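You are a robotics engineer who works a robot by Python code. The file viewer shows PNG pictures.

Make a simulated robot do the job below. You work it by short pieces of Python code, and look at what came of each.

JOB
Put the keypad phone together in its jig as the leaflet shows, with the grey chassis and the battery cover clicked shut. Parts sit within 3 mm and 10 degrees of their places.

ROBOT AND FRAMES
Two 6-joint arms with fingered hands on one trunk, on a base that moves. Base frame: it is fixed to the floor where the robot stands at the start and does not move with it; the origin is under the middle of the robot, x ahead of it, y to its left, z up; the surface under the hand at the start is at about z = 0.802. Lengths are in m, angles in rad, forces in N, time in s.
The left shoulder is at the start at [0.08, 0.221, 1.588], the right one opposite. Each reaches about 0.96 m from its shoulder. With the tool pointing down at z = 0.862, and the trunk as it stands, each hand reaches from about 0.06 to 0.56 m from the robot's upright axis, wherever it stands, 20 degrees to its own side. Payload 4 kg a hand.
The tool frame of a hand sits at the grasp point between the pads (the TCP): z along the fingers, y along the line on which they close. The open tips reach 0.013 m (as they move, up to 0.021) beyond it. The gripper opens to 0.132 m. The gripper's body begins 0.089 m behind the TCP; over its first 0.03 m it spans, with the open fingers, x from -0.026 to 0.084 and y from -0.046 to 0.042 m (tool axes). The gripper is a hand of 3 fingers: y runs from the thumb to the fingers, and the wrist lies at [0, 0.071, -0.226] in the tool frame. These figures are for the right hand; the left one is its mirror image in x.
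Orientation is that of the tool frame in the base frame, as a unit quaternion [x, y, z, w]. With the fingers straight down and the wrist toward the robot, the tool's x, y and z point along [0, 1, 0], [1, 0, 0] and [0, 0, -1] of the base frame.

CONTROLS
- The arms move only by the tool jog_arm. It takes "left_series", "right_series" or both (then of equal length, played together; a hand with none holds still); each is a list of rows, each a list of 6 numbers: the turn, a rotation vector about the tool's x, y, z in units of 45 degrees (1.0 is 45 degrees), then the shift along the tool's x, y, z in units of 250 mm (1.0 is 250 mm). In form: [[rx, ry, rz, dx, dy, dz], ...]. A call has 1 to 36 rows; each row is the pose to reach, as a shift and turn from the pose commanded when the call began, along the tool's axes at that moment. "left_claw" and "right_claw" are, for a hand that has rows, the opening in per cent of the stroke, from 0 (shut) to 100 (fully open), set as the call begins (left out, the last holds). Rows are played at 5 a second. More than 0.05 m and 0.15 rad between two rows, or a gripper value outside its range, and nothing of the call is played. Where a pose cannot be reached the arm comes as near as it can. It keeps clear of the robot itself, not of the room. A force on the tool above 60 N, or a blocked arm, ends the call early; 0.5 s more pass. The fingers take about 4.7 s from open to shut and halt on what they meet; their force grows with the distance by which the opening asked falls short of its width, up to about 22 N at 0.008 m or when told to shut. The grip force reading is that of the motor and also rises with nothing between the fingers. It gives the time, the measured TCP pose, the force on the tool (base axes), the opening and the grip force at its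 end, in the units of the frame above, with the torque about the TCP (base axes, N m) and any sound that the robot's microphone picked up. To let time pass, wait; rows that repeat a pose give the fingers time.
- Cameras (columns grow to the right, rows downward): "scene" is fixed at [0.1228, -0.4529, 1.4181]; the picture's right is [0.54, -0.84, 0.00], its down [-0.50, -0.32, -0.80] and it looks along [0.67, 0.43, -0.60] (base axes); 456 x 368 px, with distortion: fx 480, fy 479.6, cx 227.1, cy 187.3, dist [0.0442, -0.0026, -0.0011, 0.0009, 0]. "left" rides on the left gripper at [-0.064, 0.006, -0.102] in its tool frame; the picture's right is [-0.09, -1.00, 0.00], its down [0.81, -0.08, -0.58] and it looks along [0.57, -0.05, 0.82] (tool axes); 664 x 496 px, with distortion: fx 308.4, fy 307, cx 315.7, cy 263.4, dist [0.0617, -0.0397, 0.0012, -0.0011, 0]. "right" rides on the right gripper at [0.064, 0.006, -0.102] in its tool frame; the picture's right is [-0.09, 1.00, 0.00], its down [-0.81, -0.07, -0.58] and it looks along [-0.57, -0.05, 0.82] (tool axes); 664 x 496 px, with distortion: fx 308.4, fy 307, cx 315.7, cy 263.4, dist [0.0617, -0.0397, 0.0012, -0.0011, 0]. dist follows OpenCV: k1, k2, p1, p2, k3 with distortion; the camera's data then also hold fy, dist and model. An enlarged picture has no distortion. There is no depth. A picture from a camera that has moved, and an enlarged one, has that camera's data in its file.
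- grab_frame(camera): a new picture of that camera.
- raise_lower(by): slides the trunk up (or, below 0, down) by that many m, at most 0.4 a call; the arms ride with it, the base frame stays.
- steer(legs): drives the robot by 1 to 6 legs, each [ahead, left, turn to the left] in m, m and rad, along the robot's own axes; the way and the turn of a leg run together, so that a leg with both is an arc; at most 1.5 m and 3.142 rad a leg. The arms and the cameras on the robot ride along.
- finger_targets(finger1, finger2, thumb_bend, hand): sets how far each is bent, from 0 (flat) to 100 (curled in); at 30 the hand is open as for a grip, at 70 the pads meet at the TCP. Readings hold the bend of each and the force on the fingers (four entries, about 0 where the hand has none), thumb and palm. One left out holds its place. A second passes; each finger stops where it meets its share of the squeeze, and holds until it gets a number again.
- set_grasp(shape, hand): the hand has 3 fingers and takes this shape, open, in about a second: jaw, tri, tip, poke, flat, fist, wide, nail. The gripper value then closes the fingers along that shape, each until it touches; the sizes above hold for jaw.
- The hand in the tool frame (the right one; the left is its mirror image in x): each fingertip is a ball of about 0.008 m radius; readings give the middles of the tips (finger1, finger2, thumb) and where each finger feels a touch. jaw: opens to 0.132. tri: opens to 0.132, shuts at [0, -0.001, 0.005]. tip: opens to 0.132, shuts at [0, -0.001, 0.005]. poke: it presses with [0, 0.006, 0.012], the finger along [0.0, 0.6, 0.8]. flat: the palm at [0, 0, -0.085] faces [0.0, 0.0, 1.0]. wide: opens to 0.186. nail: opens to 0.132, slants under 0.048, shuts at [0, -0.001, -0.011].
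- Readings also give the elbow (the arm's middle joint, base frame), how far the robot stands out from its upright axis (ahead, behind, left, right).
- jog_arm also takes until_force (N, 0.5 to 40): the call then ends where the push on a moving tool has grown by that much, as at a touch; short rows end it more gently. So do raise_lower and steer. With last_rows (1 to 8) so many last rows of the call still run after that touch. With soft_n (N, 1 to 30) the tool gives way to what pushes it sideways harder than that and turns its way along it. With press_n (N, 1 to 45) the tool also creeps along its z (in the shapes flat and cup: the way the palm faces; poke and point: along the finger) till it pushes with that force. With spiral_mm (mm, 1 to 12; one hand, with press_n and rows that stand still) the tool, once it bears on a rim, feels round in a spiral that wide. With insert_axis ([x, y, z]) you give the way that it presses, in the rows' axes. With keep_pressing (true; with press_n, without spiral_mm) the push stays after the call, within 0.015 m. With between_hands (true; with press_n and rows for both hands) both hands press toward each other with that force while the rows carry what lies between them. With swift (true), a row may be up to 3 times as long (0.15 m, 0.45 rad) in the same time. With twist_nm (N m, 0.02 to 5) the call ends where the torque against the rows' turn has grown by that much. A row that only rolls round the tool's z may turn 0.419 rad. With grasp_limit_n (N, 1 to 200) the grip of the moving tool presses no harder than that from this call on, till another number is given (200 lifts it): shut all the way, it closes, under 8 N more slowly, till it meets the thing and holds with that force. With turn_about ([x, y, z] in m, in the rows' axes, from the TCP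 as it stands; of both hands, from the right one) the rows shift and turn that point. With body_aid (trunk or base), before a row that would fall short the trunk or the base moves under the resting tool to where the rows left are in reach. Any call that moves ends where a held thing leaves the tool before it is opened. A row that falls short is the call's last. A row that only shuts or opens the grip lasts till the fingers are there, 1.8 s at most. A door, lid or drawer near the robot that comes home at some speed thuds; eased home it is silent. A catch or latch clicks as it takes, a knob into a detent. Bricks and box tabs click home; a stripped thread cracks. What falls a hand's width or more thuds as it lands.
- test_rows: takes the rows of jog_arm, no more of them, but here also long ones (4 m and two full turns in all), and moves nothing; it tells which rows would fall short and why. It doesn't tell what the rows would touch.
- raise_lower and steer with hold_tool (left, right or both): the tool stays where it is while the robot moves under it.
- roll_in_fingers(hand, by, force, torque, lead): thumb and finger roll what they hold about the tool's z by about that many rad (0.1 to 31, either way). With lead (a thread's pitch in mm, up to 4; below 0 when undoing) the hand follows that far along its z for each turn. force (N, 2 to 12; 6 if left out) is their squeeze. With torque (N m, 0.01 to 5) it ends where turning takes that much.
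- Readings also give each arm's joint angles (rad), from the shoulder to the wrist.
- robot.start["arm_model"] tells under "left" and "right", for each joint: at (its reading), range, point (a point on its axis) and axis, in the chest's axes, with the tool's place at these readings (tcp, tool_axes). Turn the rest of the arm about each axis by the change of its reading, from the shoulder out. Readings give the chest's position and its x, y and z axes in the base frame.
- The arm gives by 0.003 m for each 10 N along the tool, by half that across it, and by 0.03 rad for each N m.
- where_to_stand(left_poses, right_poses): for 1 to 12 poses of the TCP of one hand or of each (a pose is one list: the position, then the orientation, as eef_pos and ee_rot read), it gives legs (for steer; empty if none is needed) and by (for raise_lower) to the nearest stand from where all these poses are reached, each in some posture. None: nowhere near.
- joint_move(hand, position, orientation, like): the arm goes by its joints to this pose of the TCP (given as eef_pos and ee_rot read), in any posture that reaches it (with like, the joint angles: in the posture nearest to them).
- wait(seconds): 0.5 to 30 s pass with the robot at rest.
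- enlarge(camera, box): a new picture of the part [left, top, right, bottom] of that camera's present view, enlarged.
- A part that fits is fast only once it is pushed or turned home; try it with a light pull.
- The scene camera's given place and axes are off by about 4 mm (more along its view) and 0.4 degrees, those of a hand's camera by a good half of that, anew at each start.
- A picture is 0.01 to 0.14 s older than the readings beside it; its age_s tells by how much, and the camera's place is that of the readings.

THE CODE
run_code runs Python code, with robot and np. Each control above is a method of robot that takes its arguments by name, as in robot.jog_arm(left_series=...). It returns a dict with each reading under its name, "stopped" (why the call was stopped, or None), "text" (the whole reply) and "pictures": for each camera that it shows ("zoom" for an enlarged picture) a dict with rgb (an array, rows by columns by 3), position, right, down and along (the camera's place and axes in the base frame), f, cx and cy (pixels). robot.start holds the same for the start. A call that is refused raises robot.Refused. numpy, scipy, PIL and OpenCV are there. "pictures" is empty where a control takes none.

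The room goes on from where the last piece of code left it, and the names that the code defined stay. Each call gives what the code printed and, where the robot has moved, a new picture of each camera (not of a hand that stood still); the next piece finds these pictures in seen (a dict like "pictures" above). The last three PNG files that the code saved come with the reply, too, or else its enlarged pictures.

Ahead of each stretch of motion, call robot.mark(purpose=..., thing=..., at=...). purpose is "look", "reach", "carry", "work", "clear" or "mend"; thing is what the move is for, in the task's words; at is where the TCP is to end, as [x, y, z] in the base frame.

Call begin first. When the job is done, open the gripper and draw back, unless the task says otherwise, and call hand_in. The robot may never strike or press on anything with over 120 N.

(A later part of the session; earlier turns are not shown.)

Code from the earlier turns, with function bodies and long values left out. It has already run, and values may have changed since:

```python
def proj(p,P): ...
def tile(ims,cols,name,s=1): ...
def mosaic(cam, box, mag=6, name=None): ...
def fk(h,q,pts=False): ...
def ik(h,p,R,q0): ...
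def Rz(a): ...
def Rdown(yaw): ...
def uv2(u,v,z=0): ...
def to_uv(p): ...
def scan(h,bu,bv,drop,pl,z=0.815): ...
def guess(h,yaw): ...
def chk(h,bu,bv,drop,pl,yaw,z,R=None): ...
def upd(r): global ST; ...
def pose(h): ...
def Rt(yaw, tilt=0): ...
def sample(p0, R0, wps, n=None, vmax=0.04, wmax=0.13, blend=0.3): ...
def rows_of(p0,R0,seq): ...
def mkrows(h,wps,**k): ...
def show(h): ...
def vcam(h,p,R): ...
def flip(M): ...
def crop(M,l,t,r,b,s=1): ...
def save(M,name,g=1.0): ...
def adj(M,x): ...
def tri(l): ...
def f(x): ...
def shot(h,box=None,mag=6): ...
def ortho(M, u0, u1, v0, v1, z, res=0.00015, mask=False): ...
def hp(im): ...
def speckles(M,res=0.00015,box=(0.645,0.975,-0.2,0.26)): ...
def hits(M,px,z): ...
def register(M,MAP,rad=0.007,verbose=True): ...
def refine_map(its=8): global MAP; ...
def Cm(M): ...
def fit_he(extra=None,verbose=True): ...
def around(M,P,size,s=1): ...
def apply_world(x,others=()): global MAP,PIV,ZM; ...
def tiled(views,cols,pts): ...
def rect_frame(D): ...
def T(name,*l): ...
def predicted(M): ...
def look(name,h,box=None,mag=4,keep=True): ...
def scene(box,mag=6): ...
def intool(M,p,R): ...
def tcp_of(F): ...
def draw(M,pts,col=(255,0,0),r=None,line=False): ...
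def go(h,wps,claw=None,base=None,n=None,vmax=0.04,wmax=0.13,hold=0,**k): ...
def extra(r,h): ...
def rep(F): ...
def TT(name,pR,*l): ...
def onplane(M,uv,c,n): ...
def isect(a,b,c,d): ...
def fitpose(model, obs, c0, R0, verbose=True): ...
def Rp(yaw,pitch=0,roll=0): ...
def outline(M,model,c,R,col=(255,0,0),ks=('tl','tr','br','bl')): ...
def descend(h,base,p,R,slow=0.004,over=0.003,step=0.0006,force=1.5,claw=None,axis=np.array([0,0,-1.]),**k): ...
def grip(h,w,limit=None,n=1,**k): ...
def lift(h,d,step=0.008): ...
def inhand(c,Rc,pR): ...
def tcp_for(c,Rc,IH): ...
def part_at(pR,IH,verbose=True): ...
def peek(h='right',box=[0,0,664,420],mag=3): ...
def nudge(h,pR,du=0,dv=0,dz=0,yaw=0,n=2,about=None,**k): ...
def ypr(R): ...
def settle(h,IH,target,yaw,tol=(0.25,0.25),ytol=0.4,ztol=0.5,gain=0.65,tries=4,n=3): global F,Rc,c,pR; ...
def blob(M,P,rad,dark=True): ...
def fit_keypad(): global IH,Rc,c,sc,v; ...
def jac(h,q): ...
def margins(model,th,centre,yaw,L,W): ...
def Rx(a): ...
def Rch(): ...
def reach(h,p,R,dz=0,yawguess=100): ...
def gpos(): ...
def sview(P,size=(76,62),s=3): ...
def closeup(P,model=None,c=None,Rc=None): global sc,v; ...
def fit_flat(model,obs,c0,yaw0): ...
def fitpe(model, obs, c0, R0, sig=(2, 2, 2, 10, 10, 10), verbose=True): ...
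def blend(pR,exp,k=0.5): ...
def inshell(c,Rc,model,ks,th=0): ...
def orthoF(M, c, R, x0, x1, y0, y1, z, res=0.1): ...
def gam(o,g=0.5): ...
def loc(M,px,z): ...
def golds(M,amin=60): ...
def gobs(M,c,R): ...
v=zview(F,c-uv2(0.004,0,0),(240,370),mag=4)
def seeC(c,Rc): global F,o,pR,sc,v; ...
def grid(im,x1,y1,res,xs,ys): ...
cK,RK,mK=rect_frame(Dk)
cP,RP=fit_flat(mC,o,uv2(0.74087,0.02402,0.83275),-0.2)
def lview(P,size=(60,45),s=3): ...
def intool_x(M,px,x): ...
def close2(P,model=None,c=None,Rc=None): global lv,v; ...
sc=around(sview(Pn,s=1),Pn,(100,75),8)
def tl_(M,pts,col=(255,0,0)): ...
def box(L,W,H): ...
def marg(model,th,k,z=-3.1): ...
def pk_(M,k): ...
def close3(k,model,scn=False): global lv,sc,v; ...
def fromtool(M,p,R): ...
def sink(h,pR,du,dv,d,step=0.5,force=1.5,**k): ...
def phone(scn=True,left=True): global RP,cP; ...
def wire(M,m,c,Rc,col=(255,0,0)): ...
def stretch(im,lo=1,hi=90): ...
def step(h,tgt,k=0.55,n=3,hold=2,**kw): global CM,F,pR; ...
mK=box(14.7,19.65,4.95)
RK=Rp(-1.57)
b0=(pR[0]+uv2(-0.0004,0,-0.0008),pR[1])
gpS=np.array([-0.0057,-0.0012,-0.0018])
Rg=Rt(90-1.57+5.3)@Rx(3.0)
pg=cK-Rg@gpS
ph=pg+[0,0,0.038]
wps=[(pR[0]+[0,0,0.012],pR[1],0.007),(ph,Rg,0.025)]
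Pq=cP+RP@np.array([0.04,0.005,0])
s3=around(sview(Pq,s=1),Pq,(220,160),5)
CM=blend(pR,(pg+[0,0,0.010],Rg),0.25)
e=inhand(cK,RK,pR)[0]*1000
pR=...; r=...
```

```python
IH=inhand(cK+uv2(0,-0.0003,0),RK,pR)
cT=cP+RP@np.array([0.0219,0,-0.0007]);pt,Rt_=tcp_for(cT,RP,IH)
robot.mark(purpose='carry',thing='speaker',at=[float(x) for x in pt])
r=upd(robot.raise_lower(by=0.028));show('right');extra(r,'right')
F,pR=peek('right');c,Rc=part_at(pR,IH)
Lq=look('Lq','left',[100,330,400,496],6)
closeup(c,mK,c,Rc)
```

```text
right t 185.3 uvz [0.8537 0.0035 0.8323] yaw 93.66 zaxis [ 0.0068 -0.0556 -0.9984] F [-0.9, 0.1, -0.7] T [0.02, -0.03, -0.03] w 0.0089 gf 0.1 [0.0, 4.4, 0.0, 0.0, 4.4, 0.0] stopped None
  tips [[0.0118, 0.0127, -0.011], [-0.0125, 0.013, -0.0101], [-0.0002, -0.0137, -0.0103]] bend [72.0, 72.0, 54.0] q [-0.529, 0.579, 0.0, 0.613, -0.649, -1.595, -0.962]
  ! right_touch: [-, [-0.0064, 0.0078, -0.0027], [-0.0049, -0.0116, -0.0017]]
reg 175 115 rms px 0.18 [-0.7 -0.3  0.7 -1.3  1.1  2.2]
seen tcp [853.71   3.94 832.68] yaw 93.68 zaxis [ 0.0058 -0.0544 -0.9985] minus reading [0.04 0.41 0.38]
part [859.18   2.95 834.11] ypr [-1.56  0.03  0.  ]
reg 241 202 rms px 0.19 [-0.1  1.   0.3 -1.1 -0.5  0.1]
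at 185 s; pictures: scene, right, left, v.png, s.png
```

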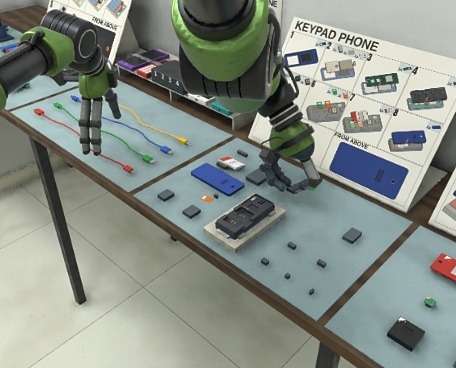

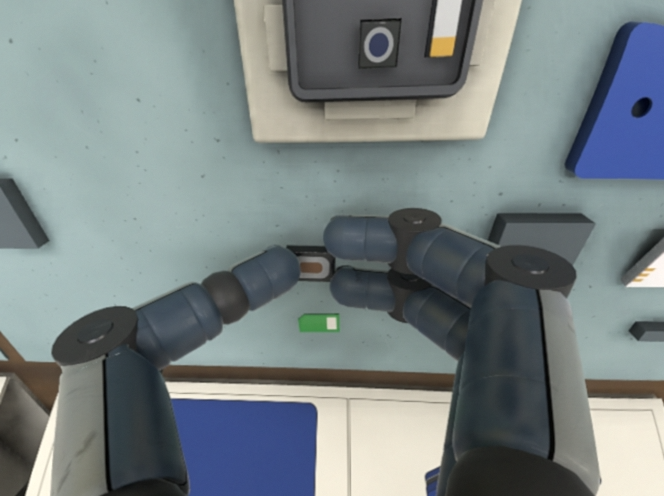

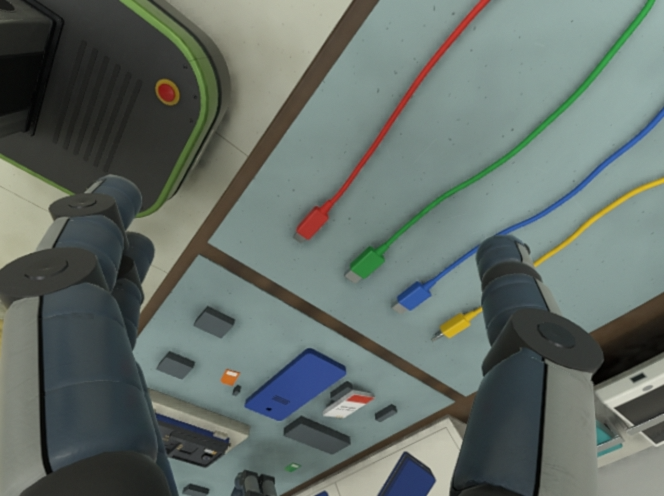

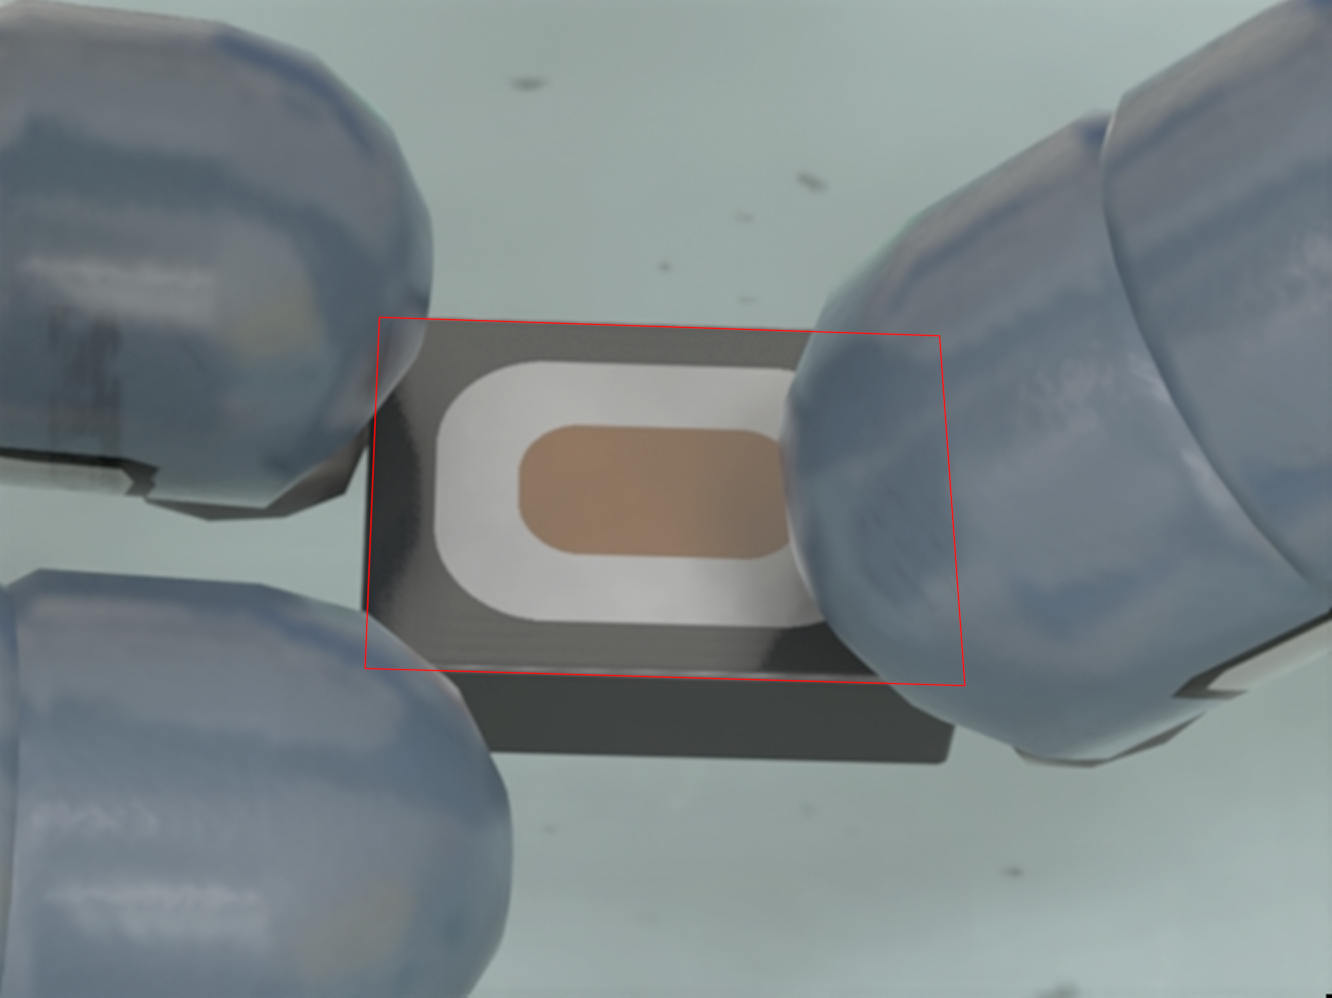

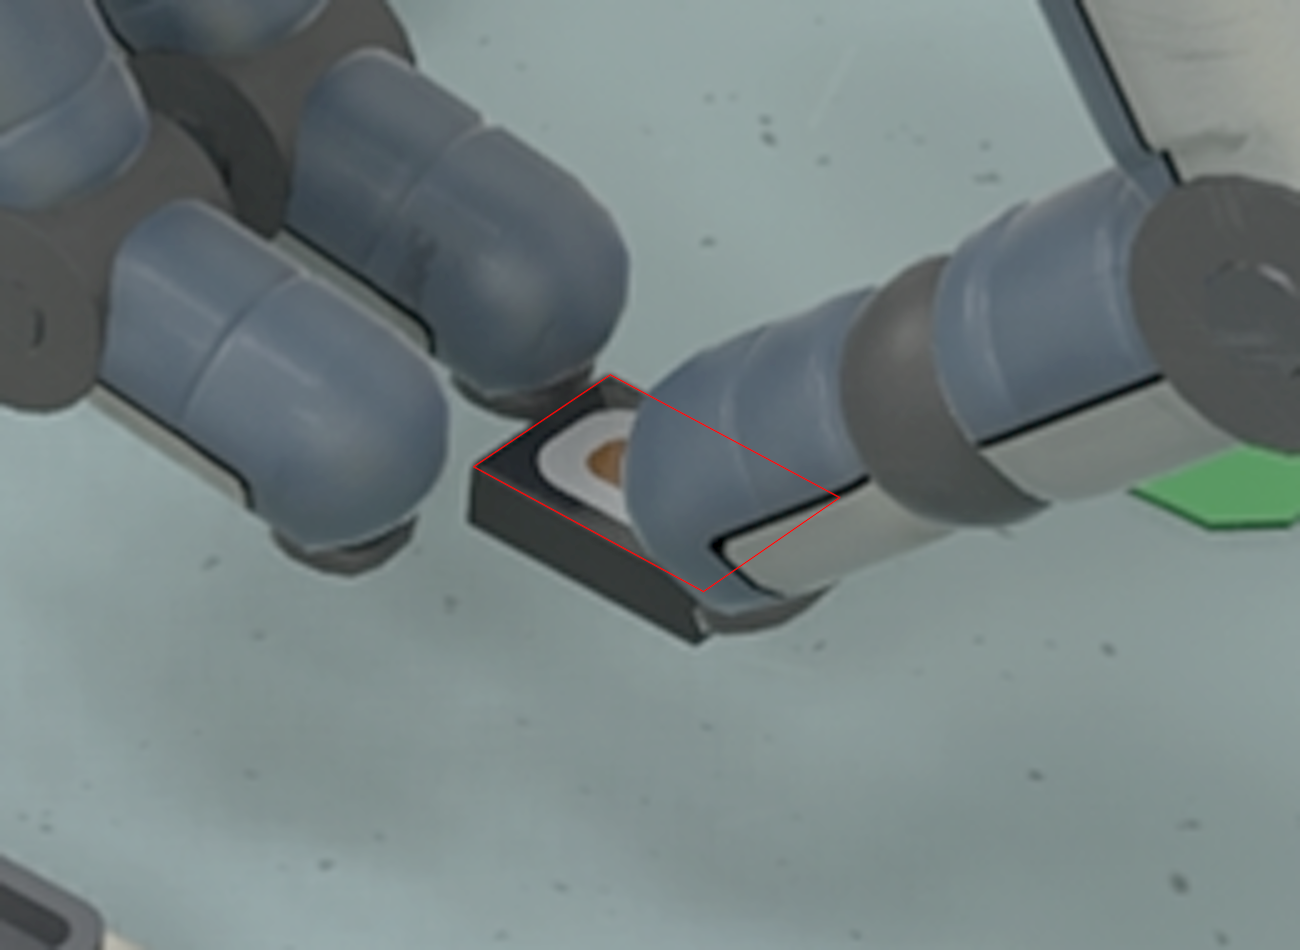

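```python
o=[(('tl','tr'),v,(440,320)),(('tl','tr'),v,(810,330)),(('tl','bl'),v,(369,440)),(('tl','bl'),v,(362,605)),(('bl','br'),v,(450,670)),(('bl','br'),v,(870,681)),(('zbl','zbr'),v,(500,751)),('zbr',v,(947,763)),
('bl',sc,(471,465)),('zbl',sc,(468,522)),('zbr',sc,(695,646)),('tl',sc,(607,374))]
c,Rc=fitpe(mK,o,c,Rc,sig=(1,1,1,2,2,2));IH=inhand(c,Rc,pR)
pt,Rt_=tcp_for(cT,RP,IH)
wps=[(pR[0]+uv2(-0.016,0.004,0.014),pR[1],0.015),(pt+uv2(0.012,-0.002,0.016),Rt_,0.025),(pt+[0,0,0.0068],Rt_,0.006)]
seq=sample(*pR,wps);print([(to_uv(p)*1000).round(0).tolist() for p,R in seq])
r=go('right',wps,base=pR,hold=2)
F,pR=peek('right');phone();c,Rc=part_at(pR,IH);marg(mK,0.00495,'sp');close3('sp',mK,True)
```

```text
fit [859.09   3.09 834.31] ypr [-1.66  0.37 -0.74] rms 1.3 max 3.2
[[850.0, 5.0, 836.0], [842.0, 7.0, 842.0], [825.0, 11.0, 846.0], [802.0, 16.0, 847.0], [780.0, 21.0, 846.0], [767.0, 23.0, 844.0], [762.0, 24.0, 841.0], [759.0, 25.0, 838.0], [757.0, 25.0, 837.0]]
right t 188.1 uvz [0.7594 0.0269 0.8377] yaw 95.15 zaxis [ 0.0051 -0.0376 -0.9993] F [-1.0, 0.0, -0.3] T [-0.03, 0.0, 0.0] w 0.0081 gf 0.1 [0.1, 9.3, 0.0, 0.0, 9.4, 0.0] stopped None
  tips [[0.0118, 0.0127, -0.011], [-0.0125, 0.013, -0.0101], [-0.0002, -0.0137, -0.0103]] bend [72.0, 72.0, 55.0] q [-0.672, 0.284, 0.0, 1.105, -0.607, -1.815, -0.988]
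  ! left_mean force: [-0.13, 0.42, 0.0]
  ! right_mean force: [-0.02, 0.35, 0.13]
  ! right_touch: [-, [-0.0068, 0.008, -0.0031], [-0.0046, -0.012, -0.0013]]
reg 195 139 rms px 0.21 [-1.4 -1.  -1.  -1.3 -0.9  0.8]
seen tcp [757.64  26.09 838.55] yaw 95.27 zaxis [ 0.0041 -0.039  -0.9992] minus reading [-1.8  -0.82  0.85]
13 flat centre [740.84  24.28 832.75] yaw 0.15 rms 0.5
12 flat centre [740.81  24.3  832.75] yaw 0.19 rms 0.5
flat centre [740.83  24.29 832.75] yaw 0.17 rms 0.5
part [763.04  25.36 840.16] ypr [-0.07  0.55  0.14]
margins far,near,left,right [ 0.14  0.68 -0.52  1.51] heights [5.5 5.5 5.7 5.6]
at 188 s; pictures: scene, right, v.png, l.png, s.png
```

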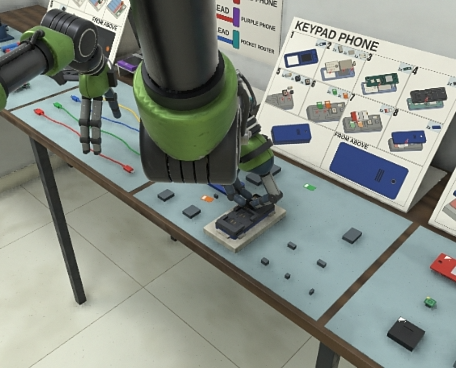

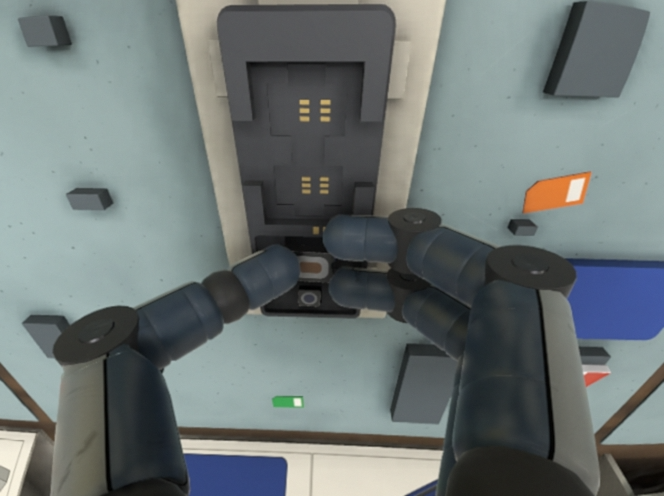

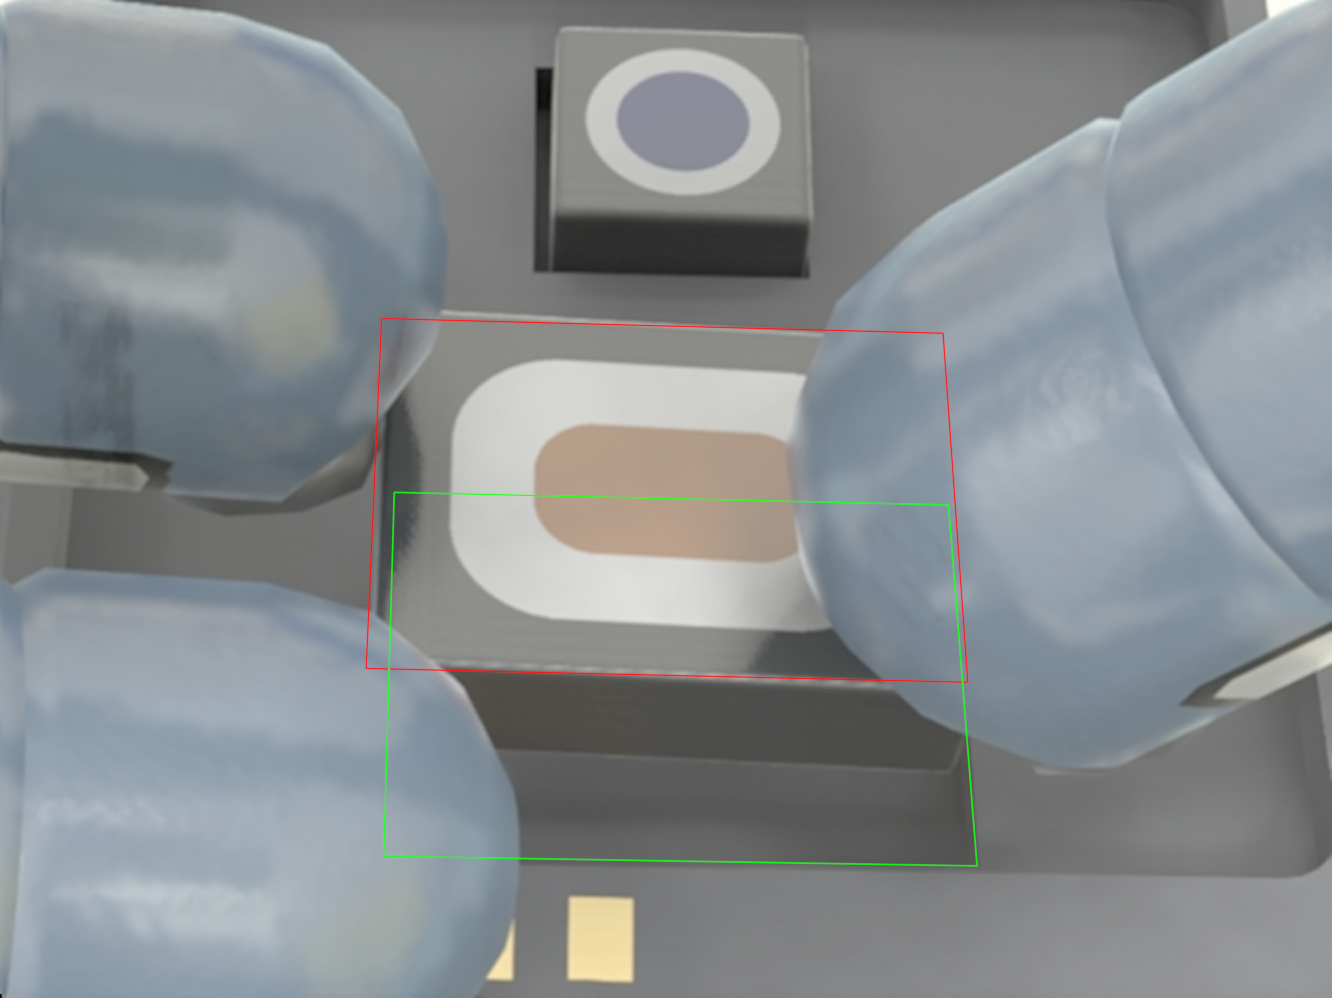

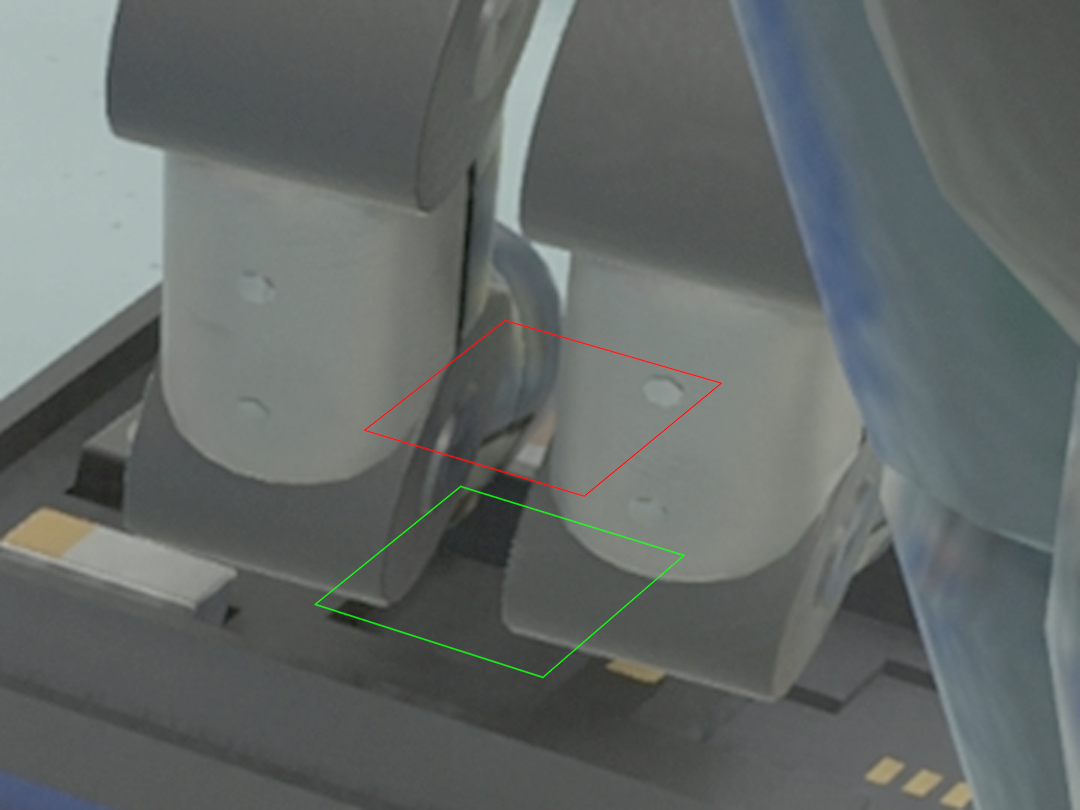

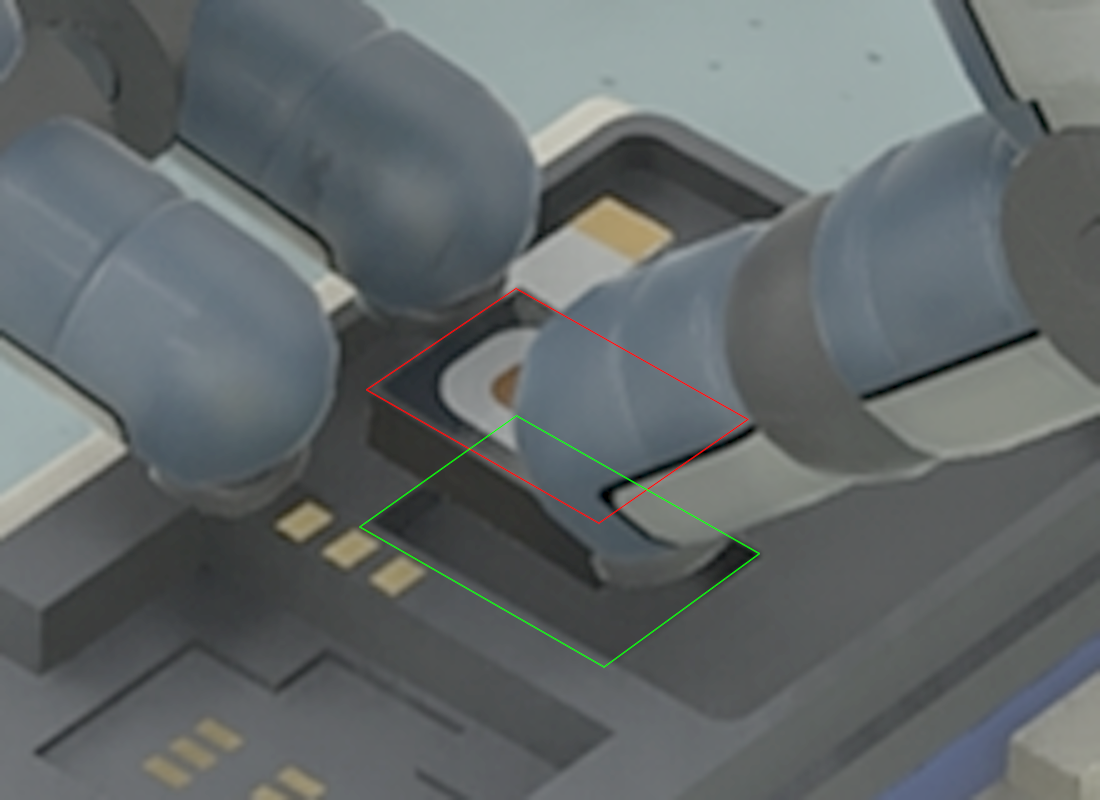

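```python
o=[(('tl','tr'),v,(445,310)),(('tl','tr'),v,(820,333)),(('tl','bl'),v,(385,440)),(('tl','bl'),v,(377,605)),(('bl','br'),v,(450,666)),(('bl','br'),v,(885,688)),(('zbl','zbr'),v,(505,750)),('zbr',v,(955,773)),
('bl',sc,(372,391)),('zbl',sc,(367,446)),('zbr',sc,(597,591)),('tl',sc,(521,289))]
c,Rc=fitpe(mK,o,c,Rc,sig=(1,1,1,2,2,2));IH=inhand(c,Rc,pR);marg(mK,0.00495,'sp')
cT=cP+RP@np.array([0.0219,0,-0.0007])
CM=blend(pR,wps[-1][:2],0.3)
r=step('right',tcp_for(cT+[0,0,0.0036],RP,IH))
c,Rc=part_at(pR,IH);m=marg(mK,0.00495,'sp');close3('sp',mK,True)
```

```text
fit [763.1   25.   840.01] ypr [-0.71 -0.21  1.91] rms 1.6 max 4.0
margins far,near,left,right [-0.09  0.69 -0.39  1.23] heights [5.8 5.1 5.7 5.1]
right t 189.4 uvz [0.758  0.0263 0.8334] yaw 95.73 zaxis [ 0.0057 -0.0698 -0.9975] F [0.4, 0.3, 0.2] T [0.0, -0.04, -0.02] w 0.0086 gf 0.1 [0.0, 11.5, 0.1, 0.0, 11.4, 0.0] stopped None
  tips [[0.0118, 0.0127, -0.011], [-0.0125, 0.013, -0.0101], [0.0001, -0.0137, -0.0124]] bend [72.0, 72.0, 54.0] q [-0.684, 0.305, 0.0, 1.056, -0.628, -1.812, -0.976]
  ! left_mean force: [-0.02, -0.02, -0.05]
  ! right_mean force: [-0.11, -0.09, 0.13]
  ! right_touch: [-, [-0.0071, 0.0074, -0.0028], [-0.0053, -0.0124, -0.0011]]
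reg 195 132 rms px 0.21 [ 0.5 -1.4 -0.5 -1.3  0.4  2.8]
seen tcp [757.52  26.26 834.54] yaw 95.85 zaxis [ 0.0042 -0.0707 -0.9975] minus reading [-0.51  0.01  1.14]
err [0.27 0.94 0.37]
part [762.99  25.27 836.03] ypr [-0.14 -0.2   0.08]
margins far,near,left,right [ 0.11  0.68 -0.43  1.4 ] heights [1.5 1.4 1.4 1.4]
at 189 s; pictures: scene, right, v.png, l.png, s.png
```

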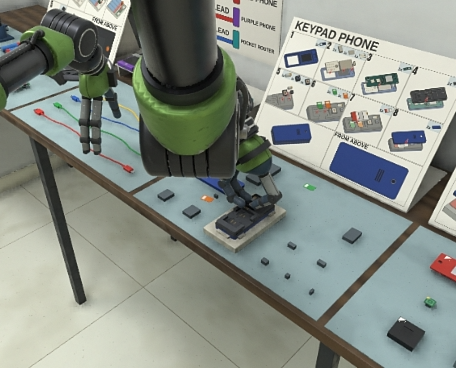

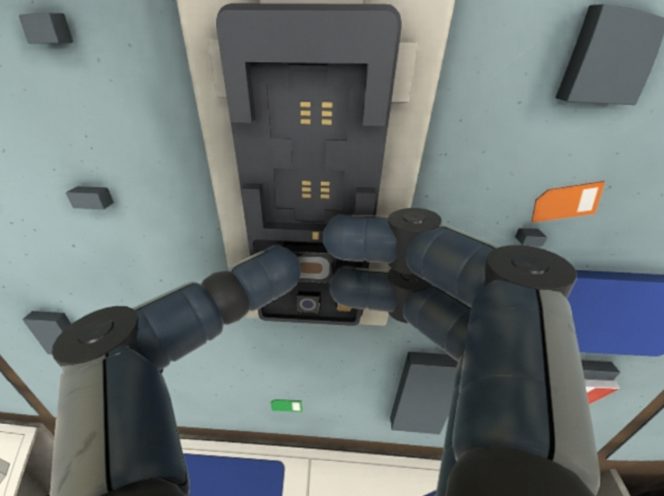

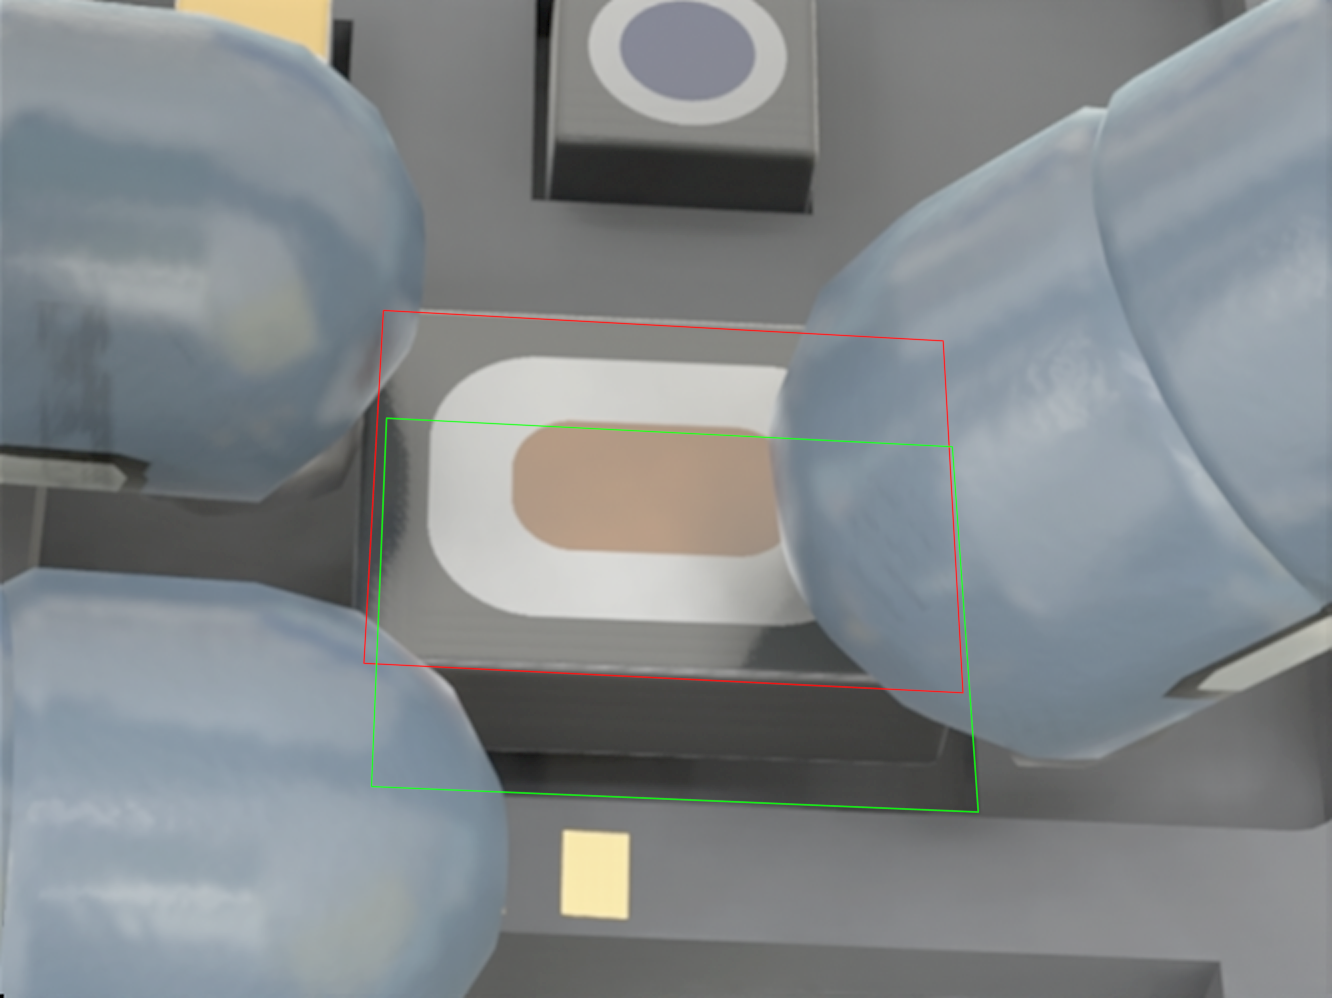

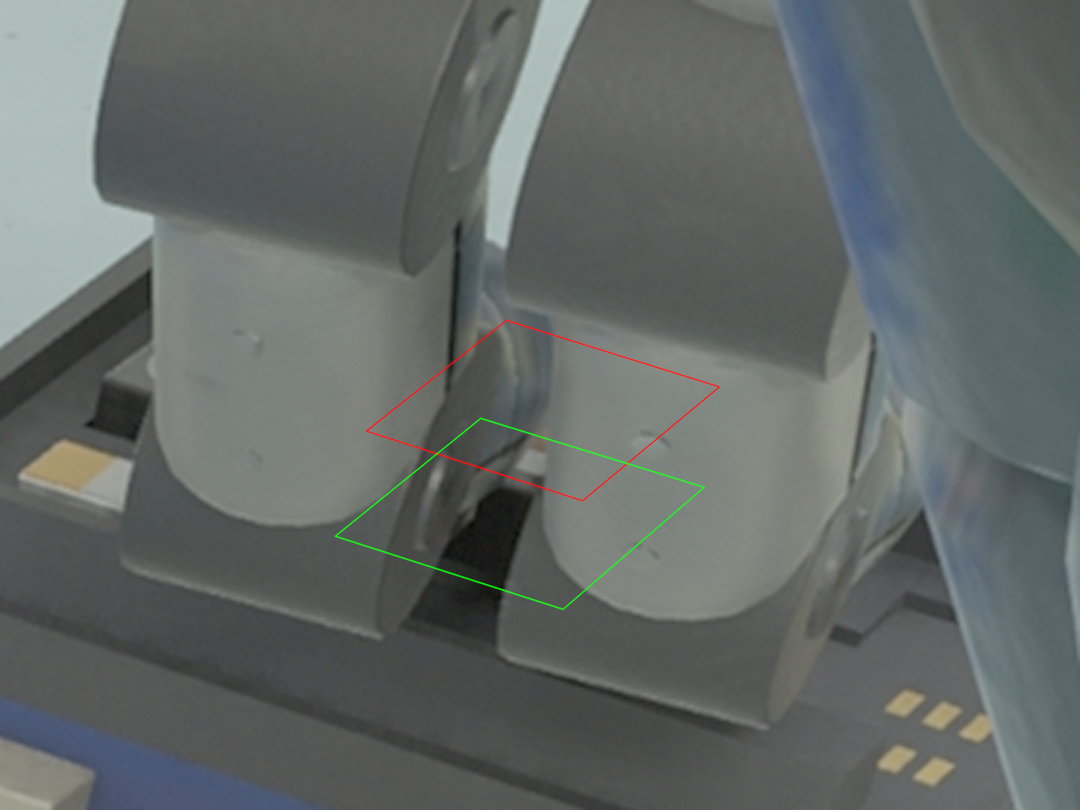

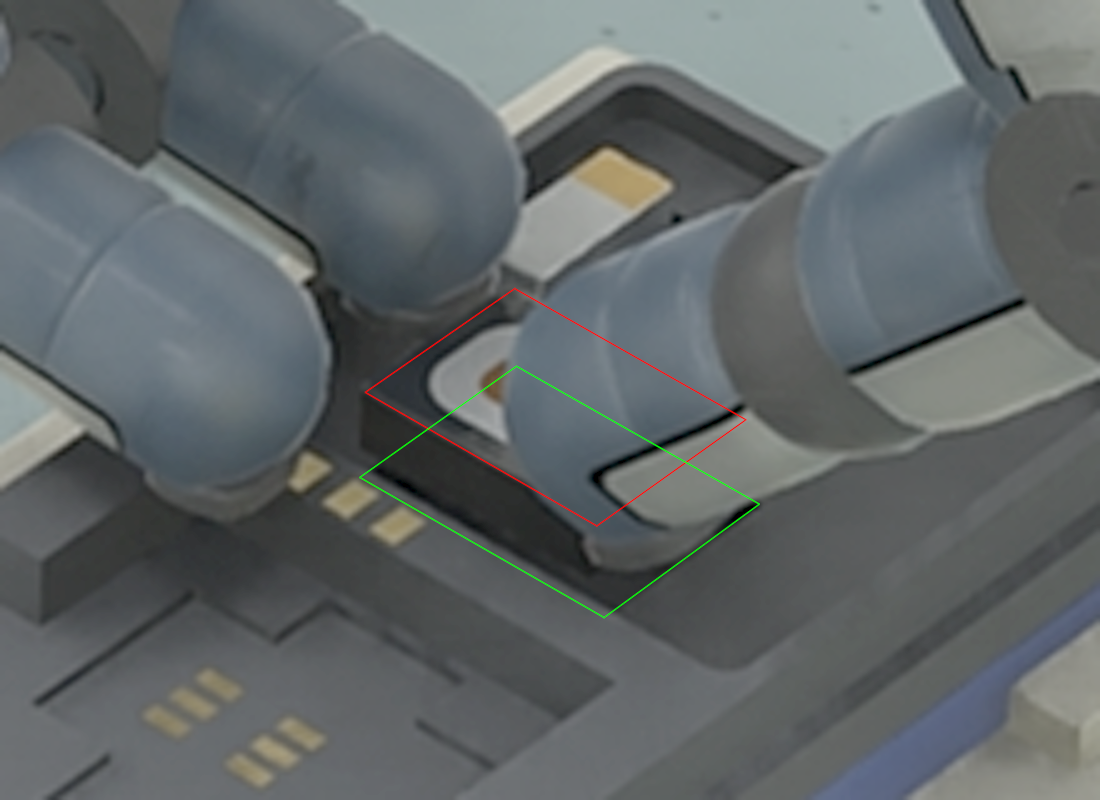

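```python
o=[(('tl','tr'),v,(425,309)),(('tl','tr'),v,(800,325)),(('tl','bl'),v,(361,440)),(('tl','bl'),v,(354,605)),(('bl','br'),v,(440,664)),(('bl','br'),v,(865,680)),(('zbl','zbr'),v,(495,750)),('zbr',v,(940,764)),
('bl',sc,(364,394)),('zbl',sc,(358,447)),('zbr',sc,(585,572)),('tl',sc,(513,289))]
c,Rc=fitpe(mK,o,c,Rc,sig=(1,1,1,2,2,2));IH=inhand(c,Rc,pR);m=marg(mK,0.00495,'sp')
vK=intool(v,*pR)
r=nudge('right',pR,(m[0]-m[1])/2*0.9,(m[2]-m[3])/2*0.85,-0.5,n=2,hold=1)
F,pR=peek('right');c,Rc=part_at(pR,IH);m=marg(mK,0.00495,'sp');close3('sp',mK,True)
```

```text
fit [762.74  25.6  836.66] ypr [-1.43  0.12 -3.17] rms 2.8 max 6.6
margins far,near,left,right [ 0.18  0.18 -0.63  1.31] heights [1.5 2.6 1.5 2.6]
right t 190.4 uvz [0.7578 0.0242 0.8337] yaw 95.84 zaxis [ 0.0081 -0.0715 -0.9974] F [-0.5, -0.8, -0.6] T [0.0, -0.01, 0.02] w 0.0097 gf 0.1 [0.0, 12.2, 0.0, 0.1, 12.2, 0.0] stopped None
  tips [[0.0118, 0.0127, -0.011], [-0.0125, 0.013, -0.0101], [0.0001, -0.0137, -0.0124]] bend [72.0, 72.0, 54.0] q [-0.684, 0.304, 0.0, 1.056, -0.63, -1.81, -0.976]
  ! right_touch: [-, [-0.0069, 0.008, -0.0035], [-0.0044, -0.0118, -0.0026]]
reg 189 132 rms px 0.24 [-1.1 -0.7  0.7 -0.1  0.8  1.9]
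seen tcp [757.63  24.9  833.91] yaw 95.85 zaxis [ 0.0054 -0.0734 -0.9973] minus reading [-0.17  0.72  0.21]
part [762.85  24.24 836.04] ypr [-1.43  0.05 -3.33]
margins far,near,left,right [ 0.07  0.29  0.74 -0.06] heights [0.9 2.  0.9 2. ]
at 190 s; pictures: scene, v.png, l.png, s.png
```

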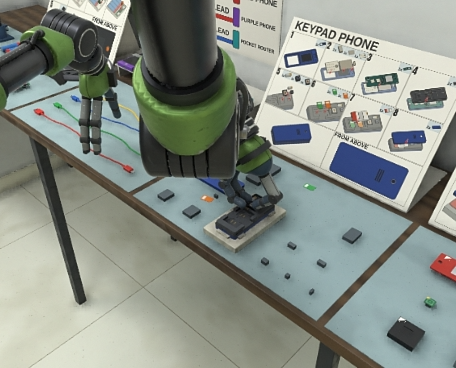

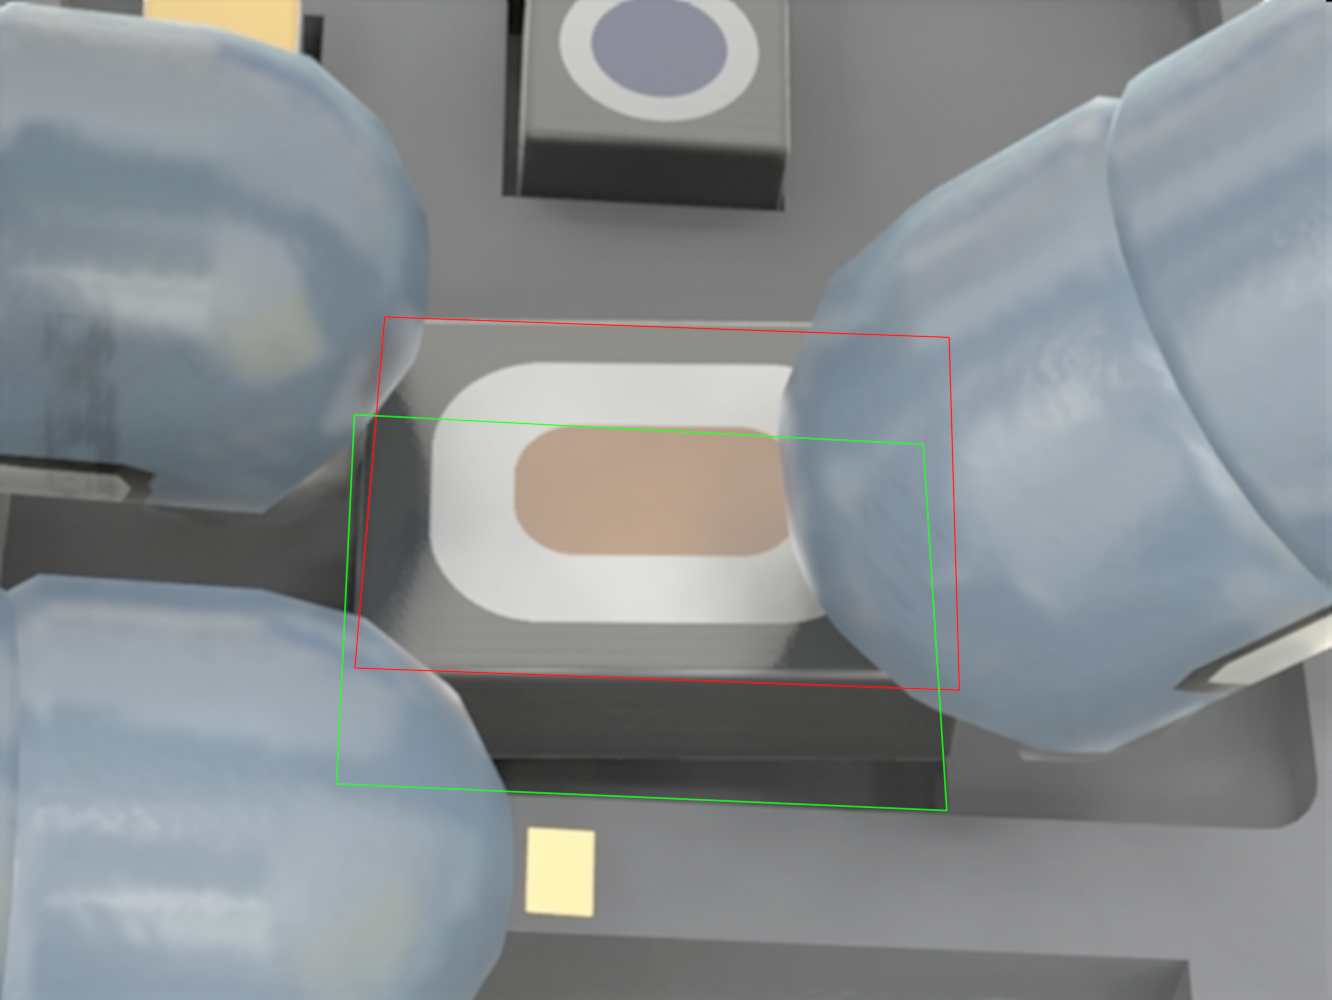

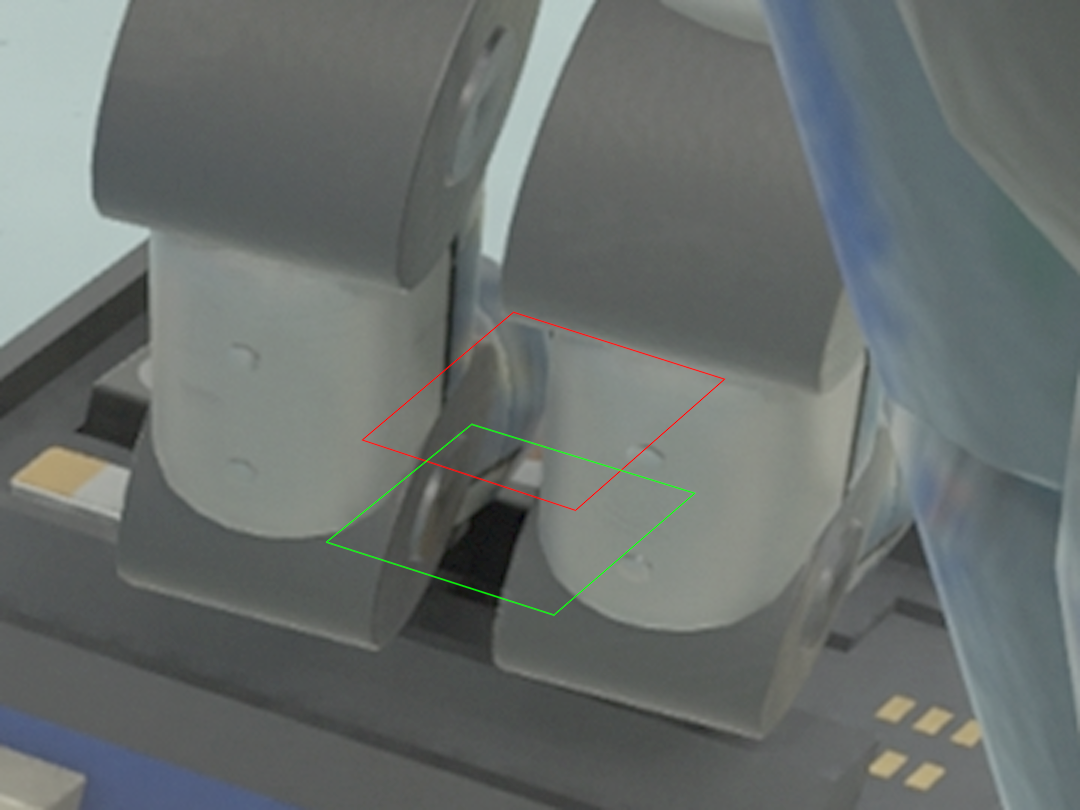

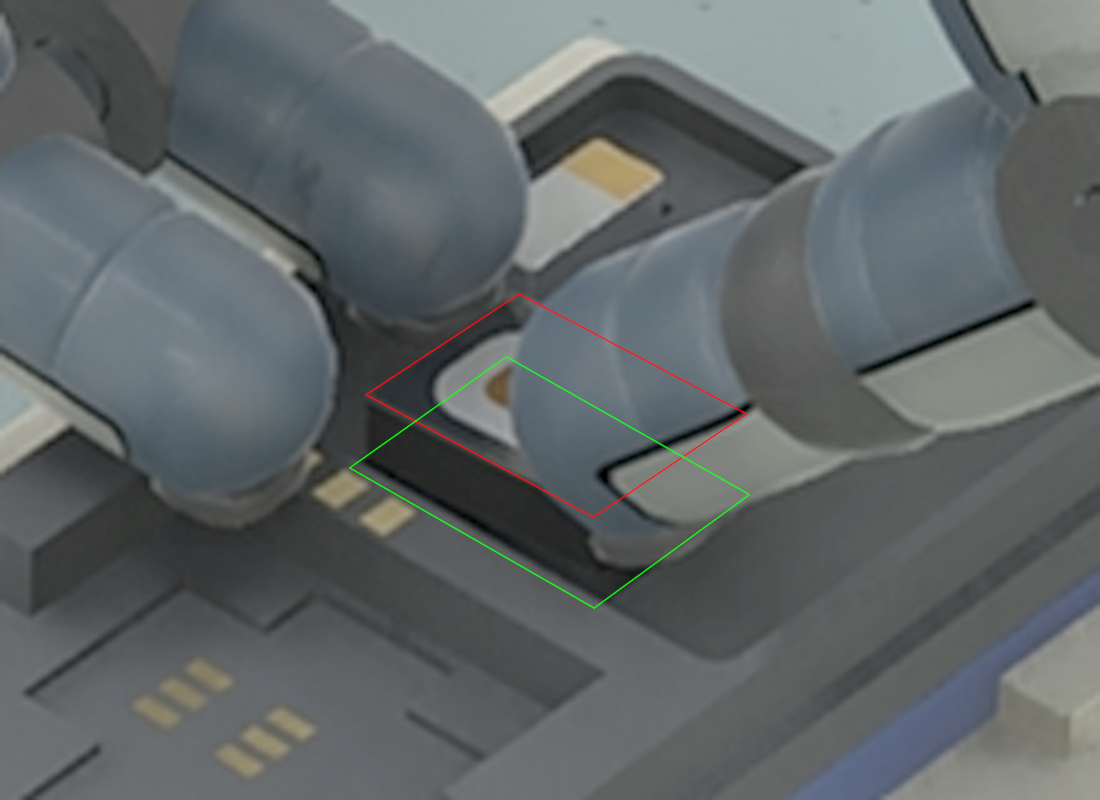

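```python
Pq=c-[0,0,0.003]
z3=around(sview(Pq,s=1),Pq,(110,80),10);z3['rgb']=stretch(z3['rgb'],0.5,80);save(z3,'z3.png')
z2=lview(Pq,(24,20),6);z2['rgb']=stretch(z2['rgb'],0.5,95);save(z2,'z2.png')
```

```text
at 190 s; pictures: z3.png, z2.png
```

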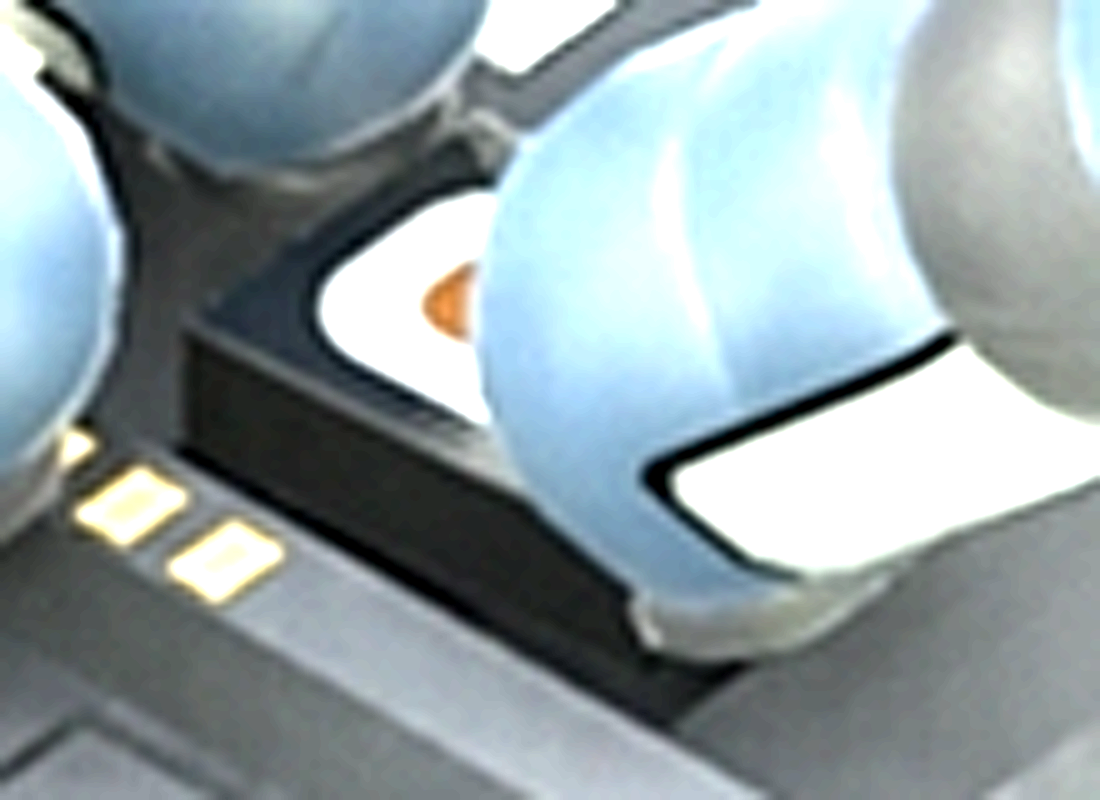

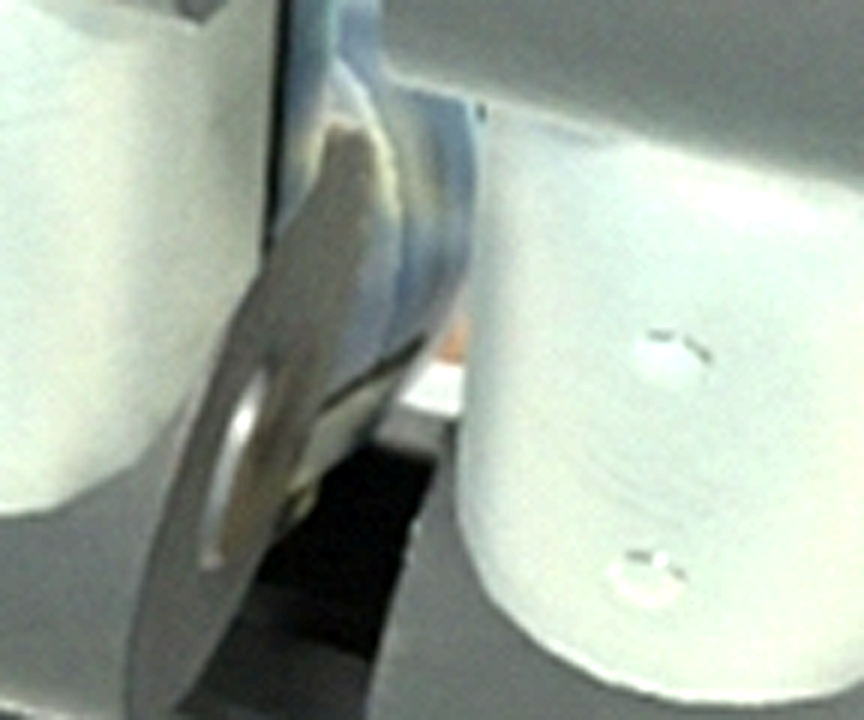

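```python
o=[(('tl','tr'),v,(425,321)),(('tl','tr'),v,(810,324)),(('tl','bl'),v,(364,450)),(('tl','bl'),v,(358,605)),(('bl','br'),v,(440,673)),(('bl','br'),v,(875,678)),(('zbl','zbr'),v,(497,758)),('zbr',v,(949,760)),
('bl',z3,(185,330)),('zbl',z3,(183,443)),('tl',z3,(480,113)),(('bl','br'),z3,(520,497)),(('zbl','zbr'),z3,(440,565)),(('tl','bl'),z2,(375,440)),(('tl','bl'),z2,(435,457))]
c,Rc=fitpe(mK,o,c,Rc,sig=(1,1,1,3,3,3));IH=inhand(c,Rc,pR);m=marg(mK,0.00495,'sp')
save(pk_(wire(z3,mK,c,Rc),'sp'),'z3.png');save(pk_(wire(v,mK,c,Rc),'sp'),'v.png',0.6)
```

```text
fit [763.31  24.5  835.56] ypr [ 0.27 -0.55 -3.74] rms 4.3 max 11.8
margins far,near,left,right [-0.19  1.07  0.71  0.35] heights [0.4 1.7 0.3 1.5]
at 190 s; pictures: z3.png, v.png
```

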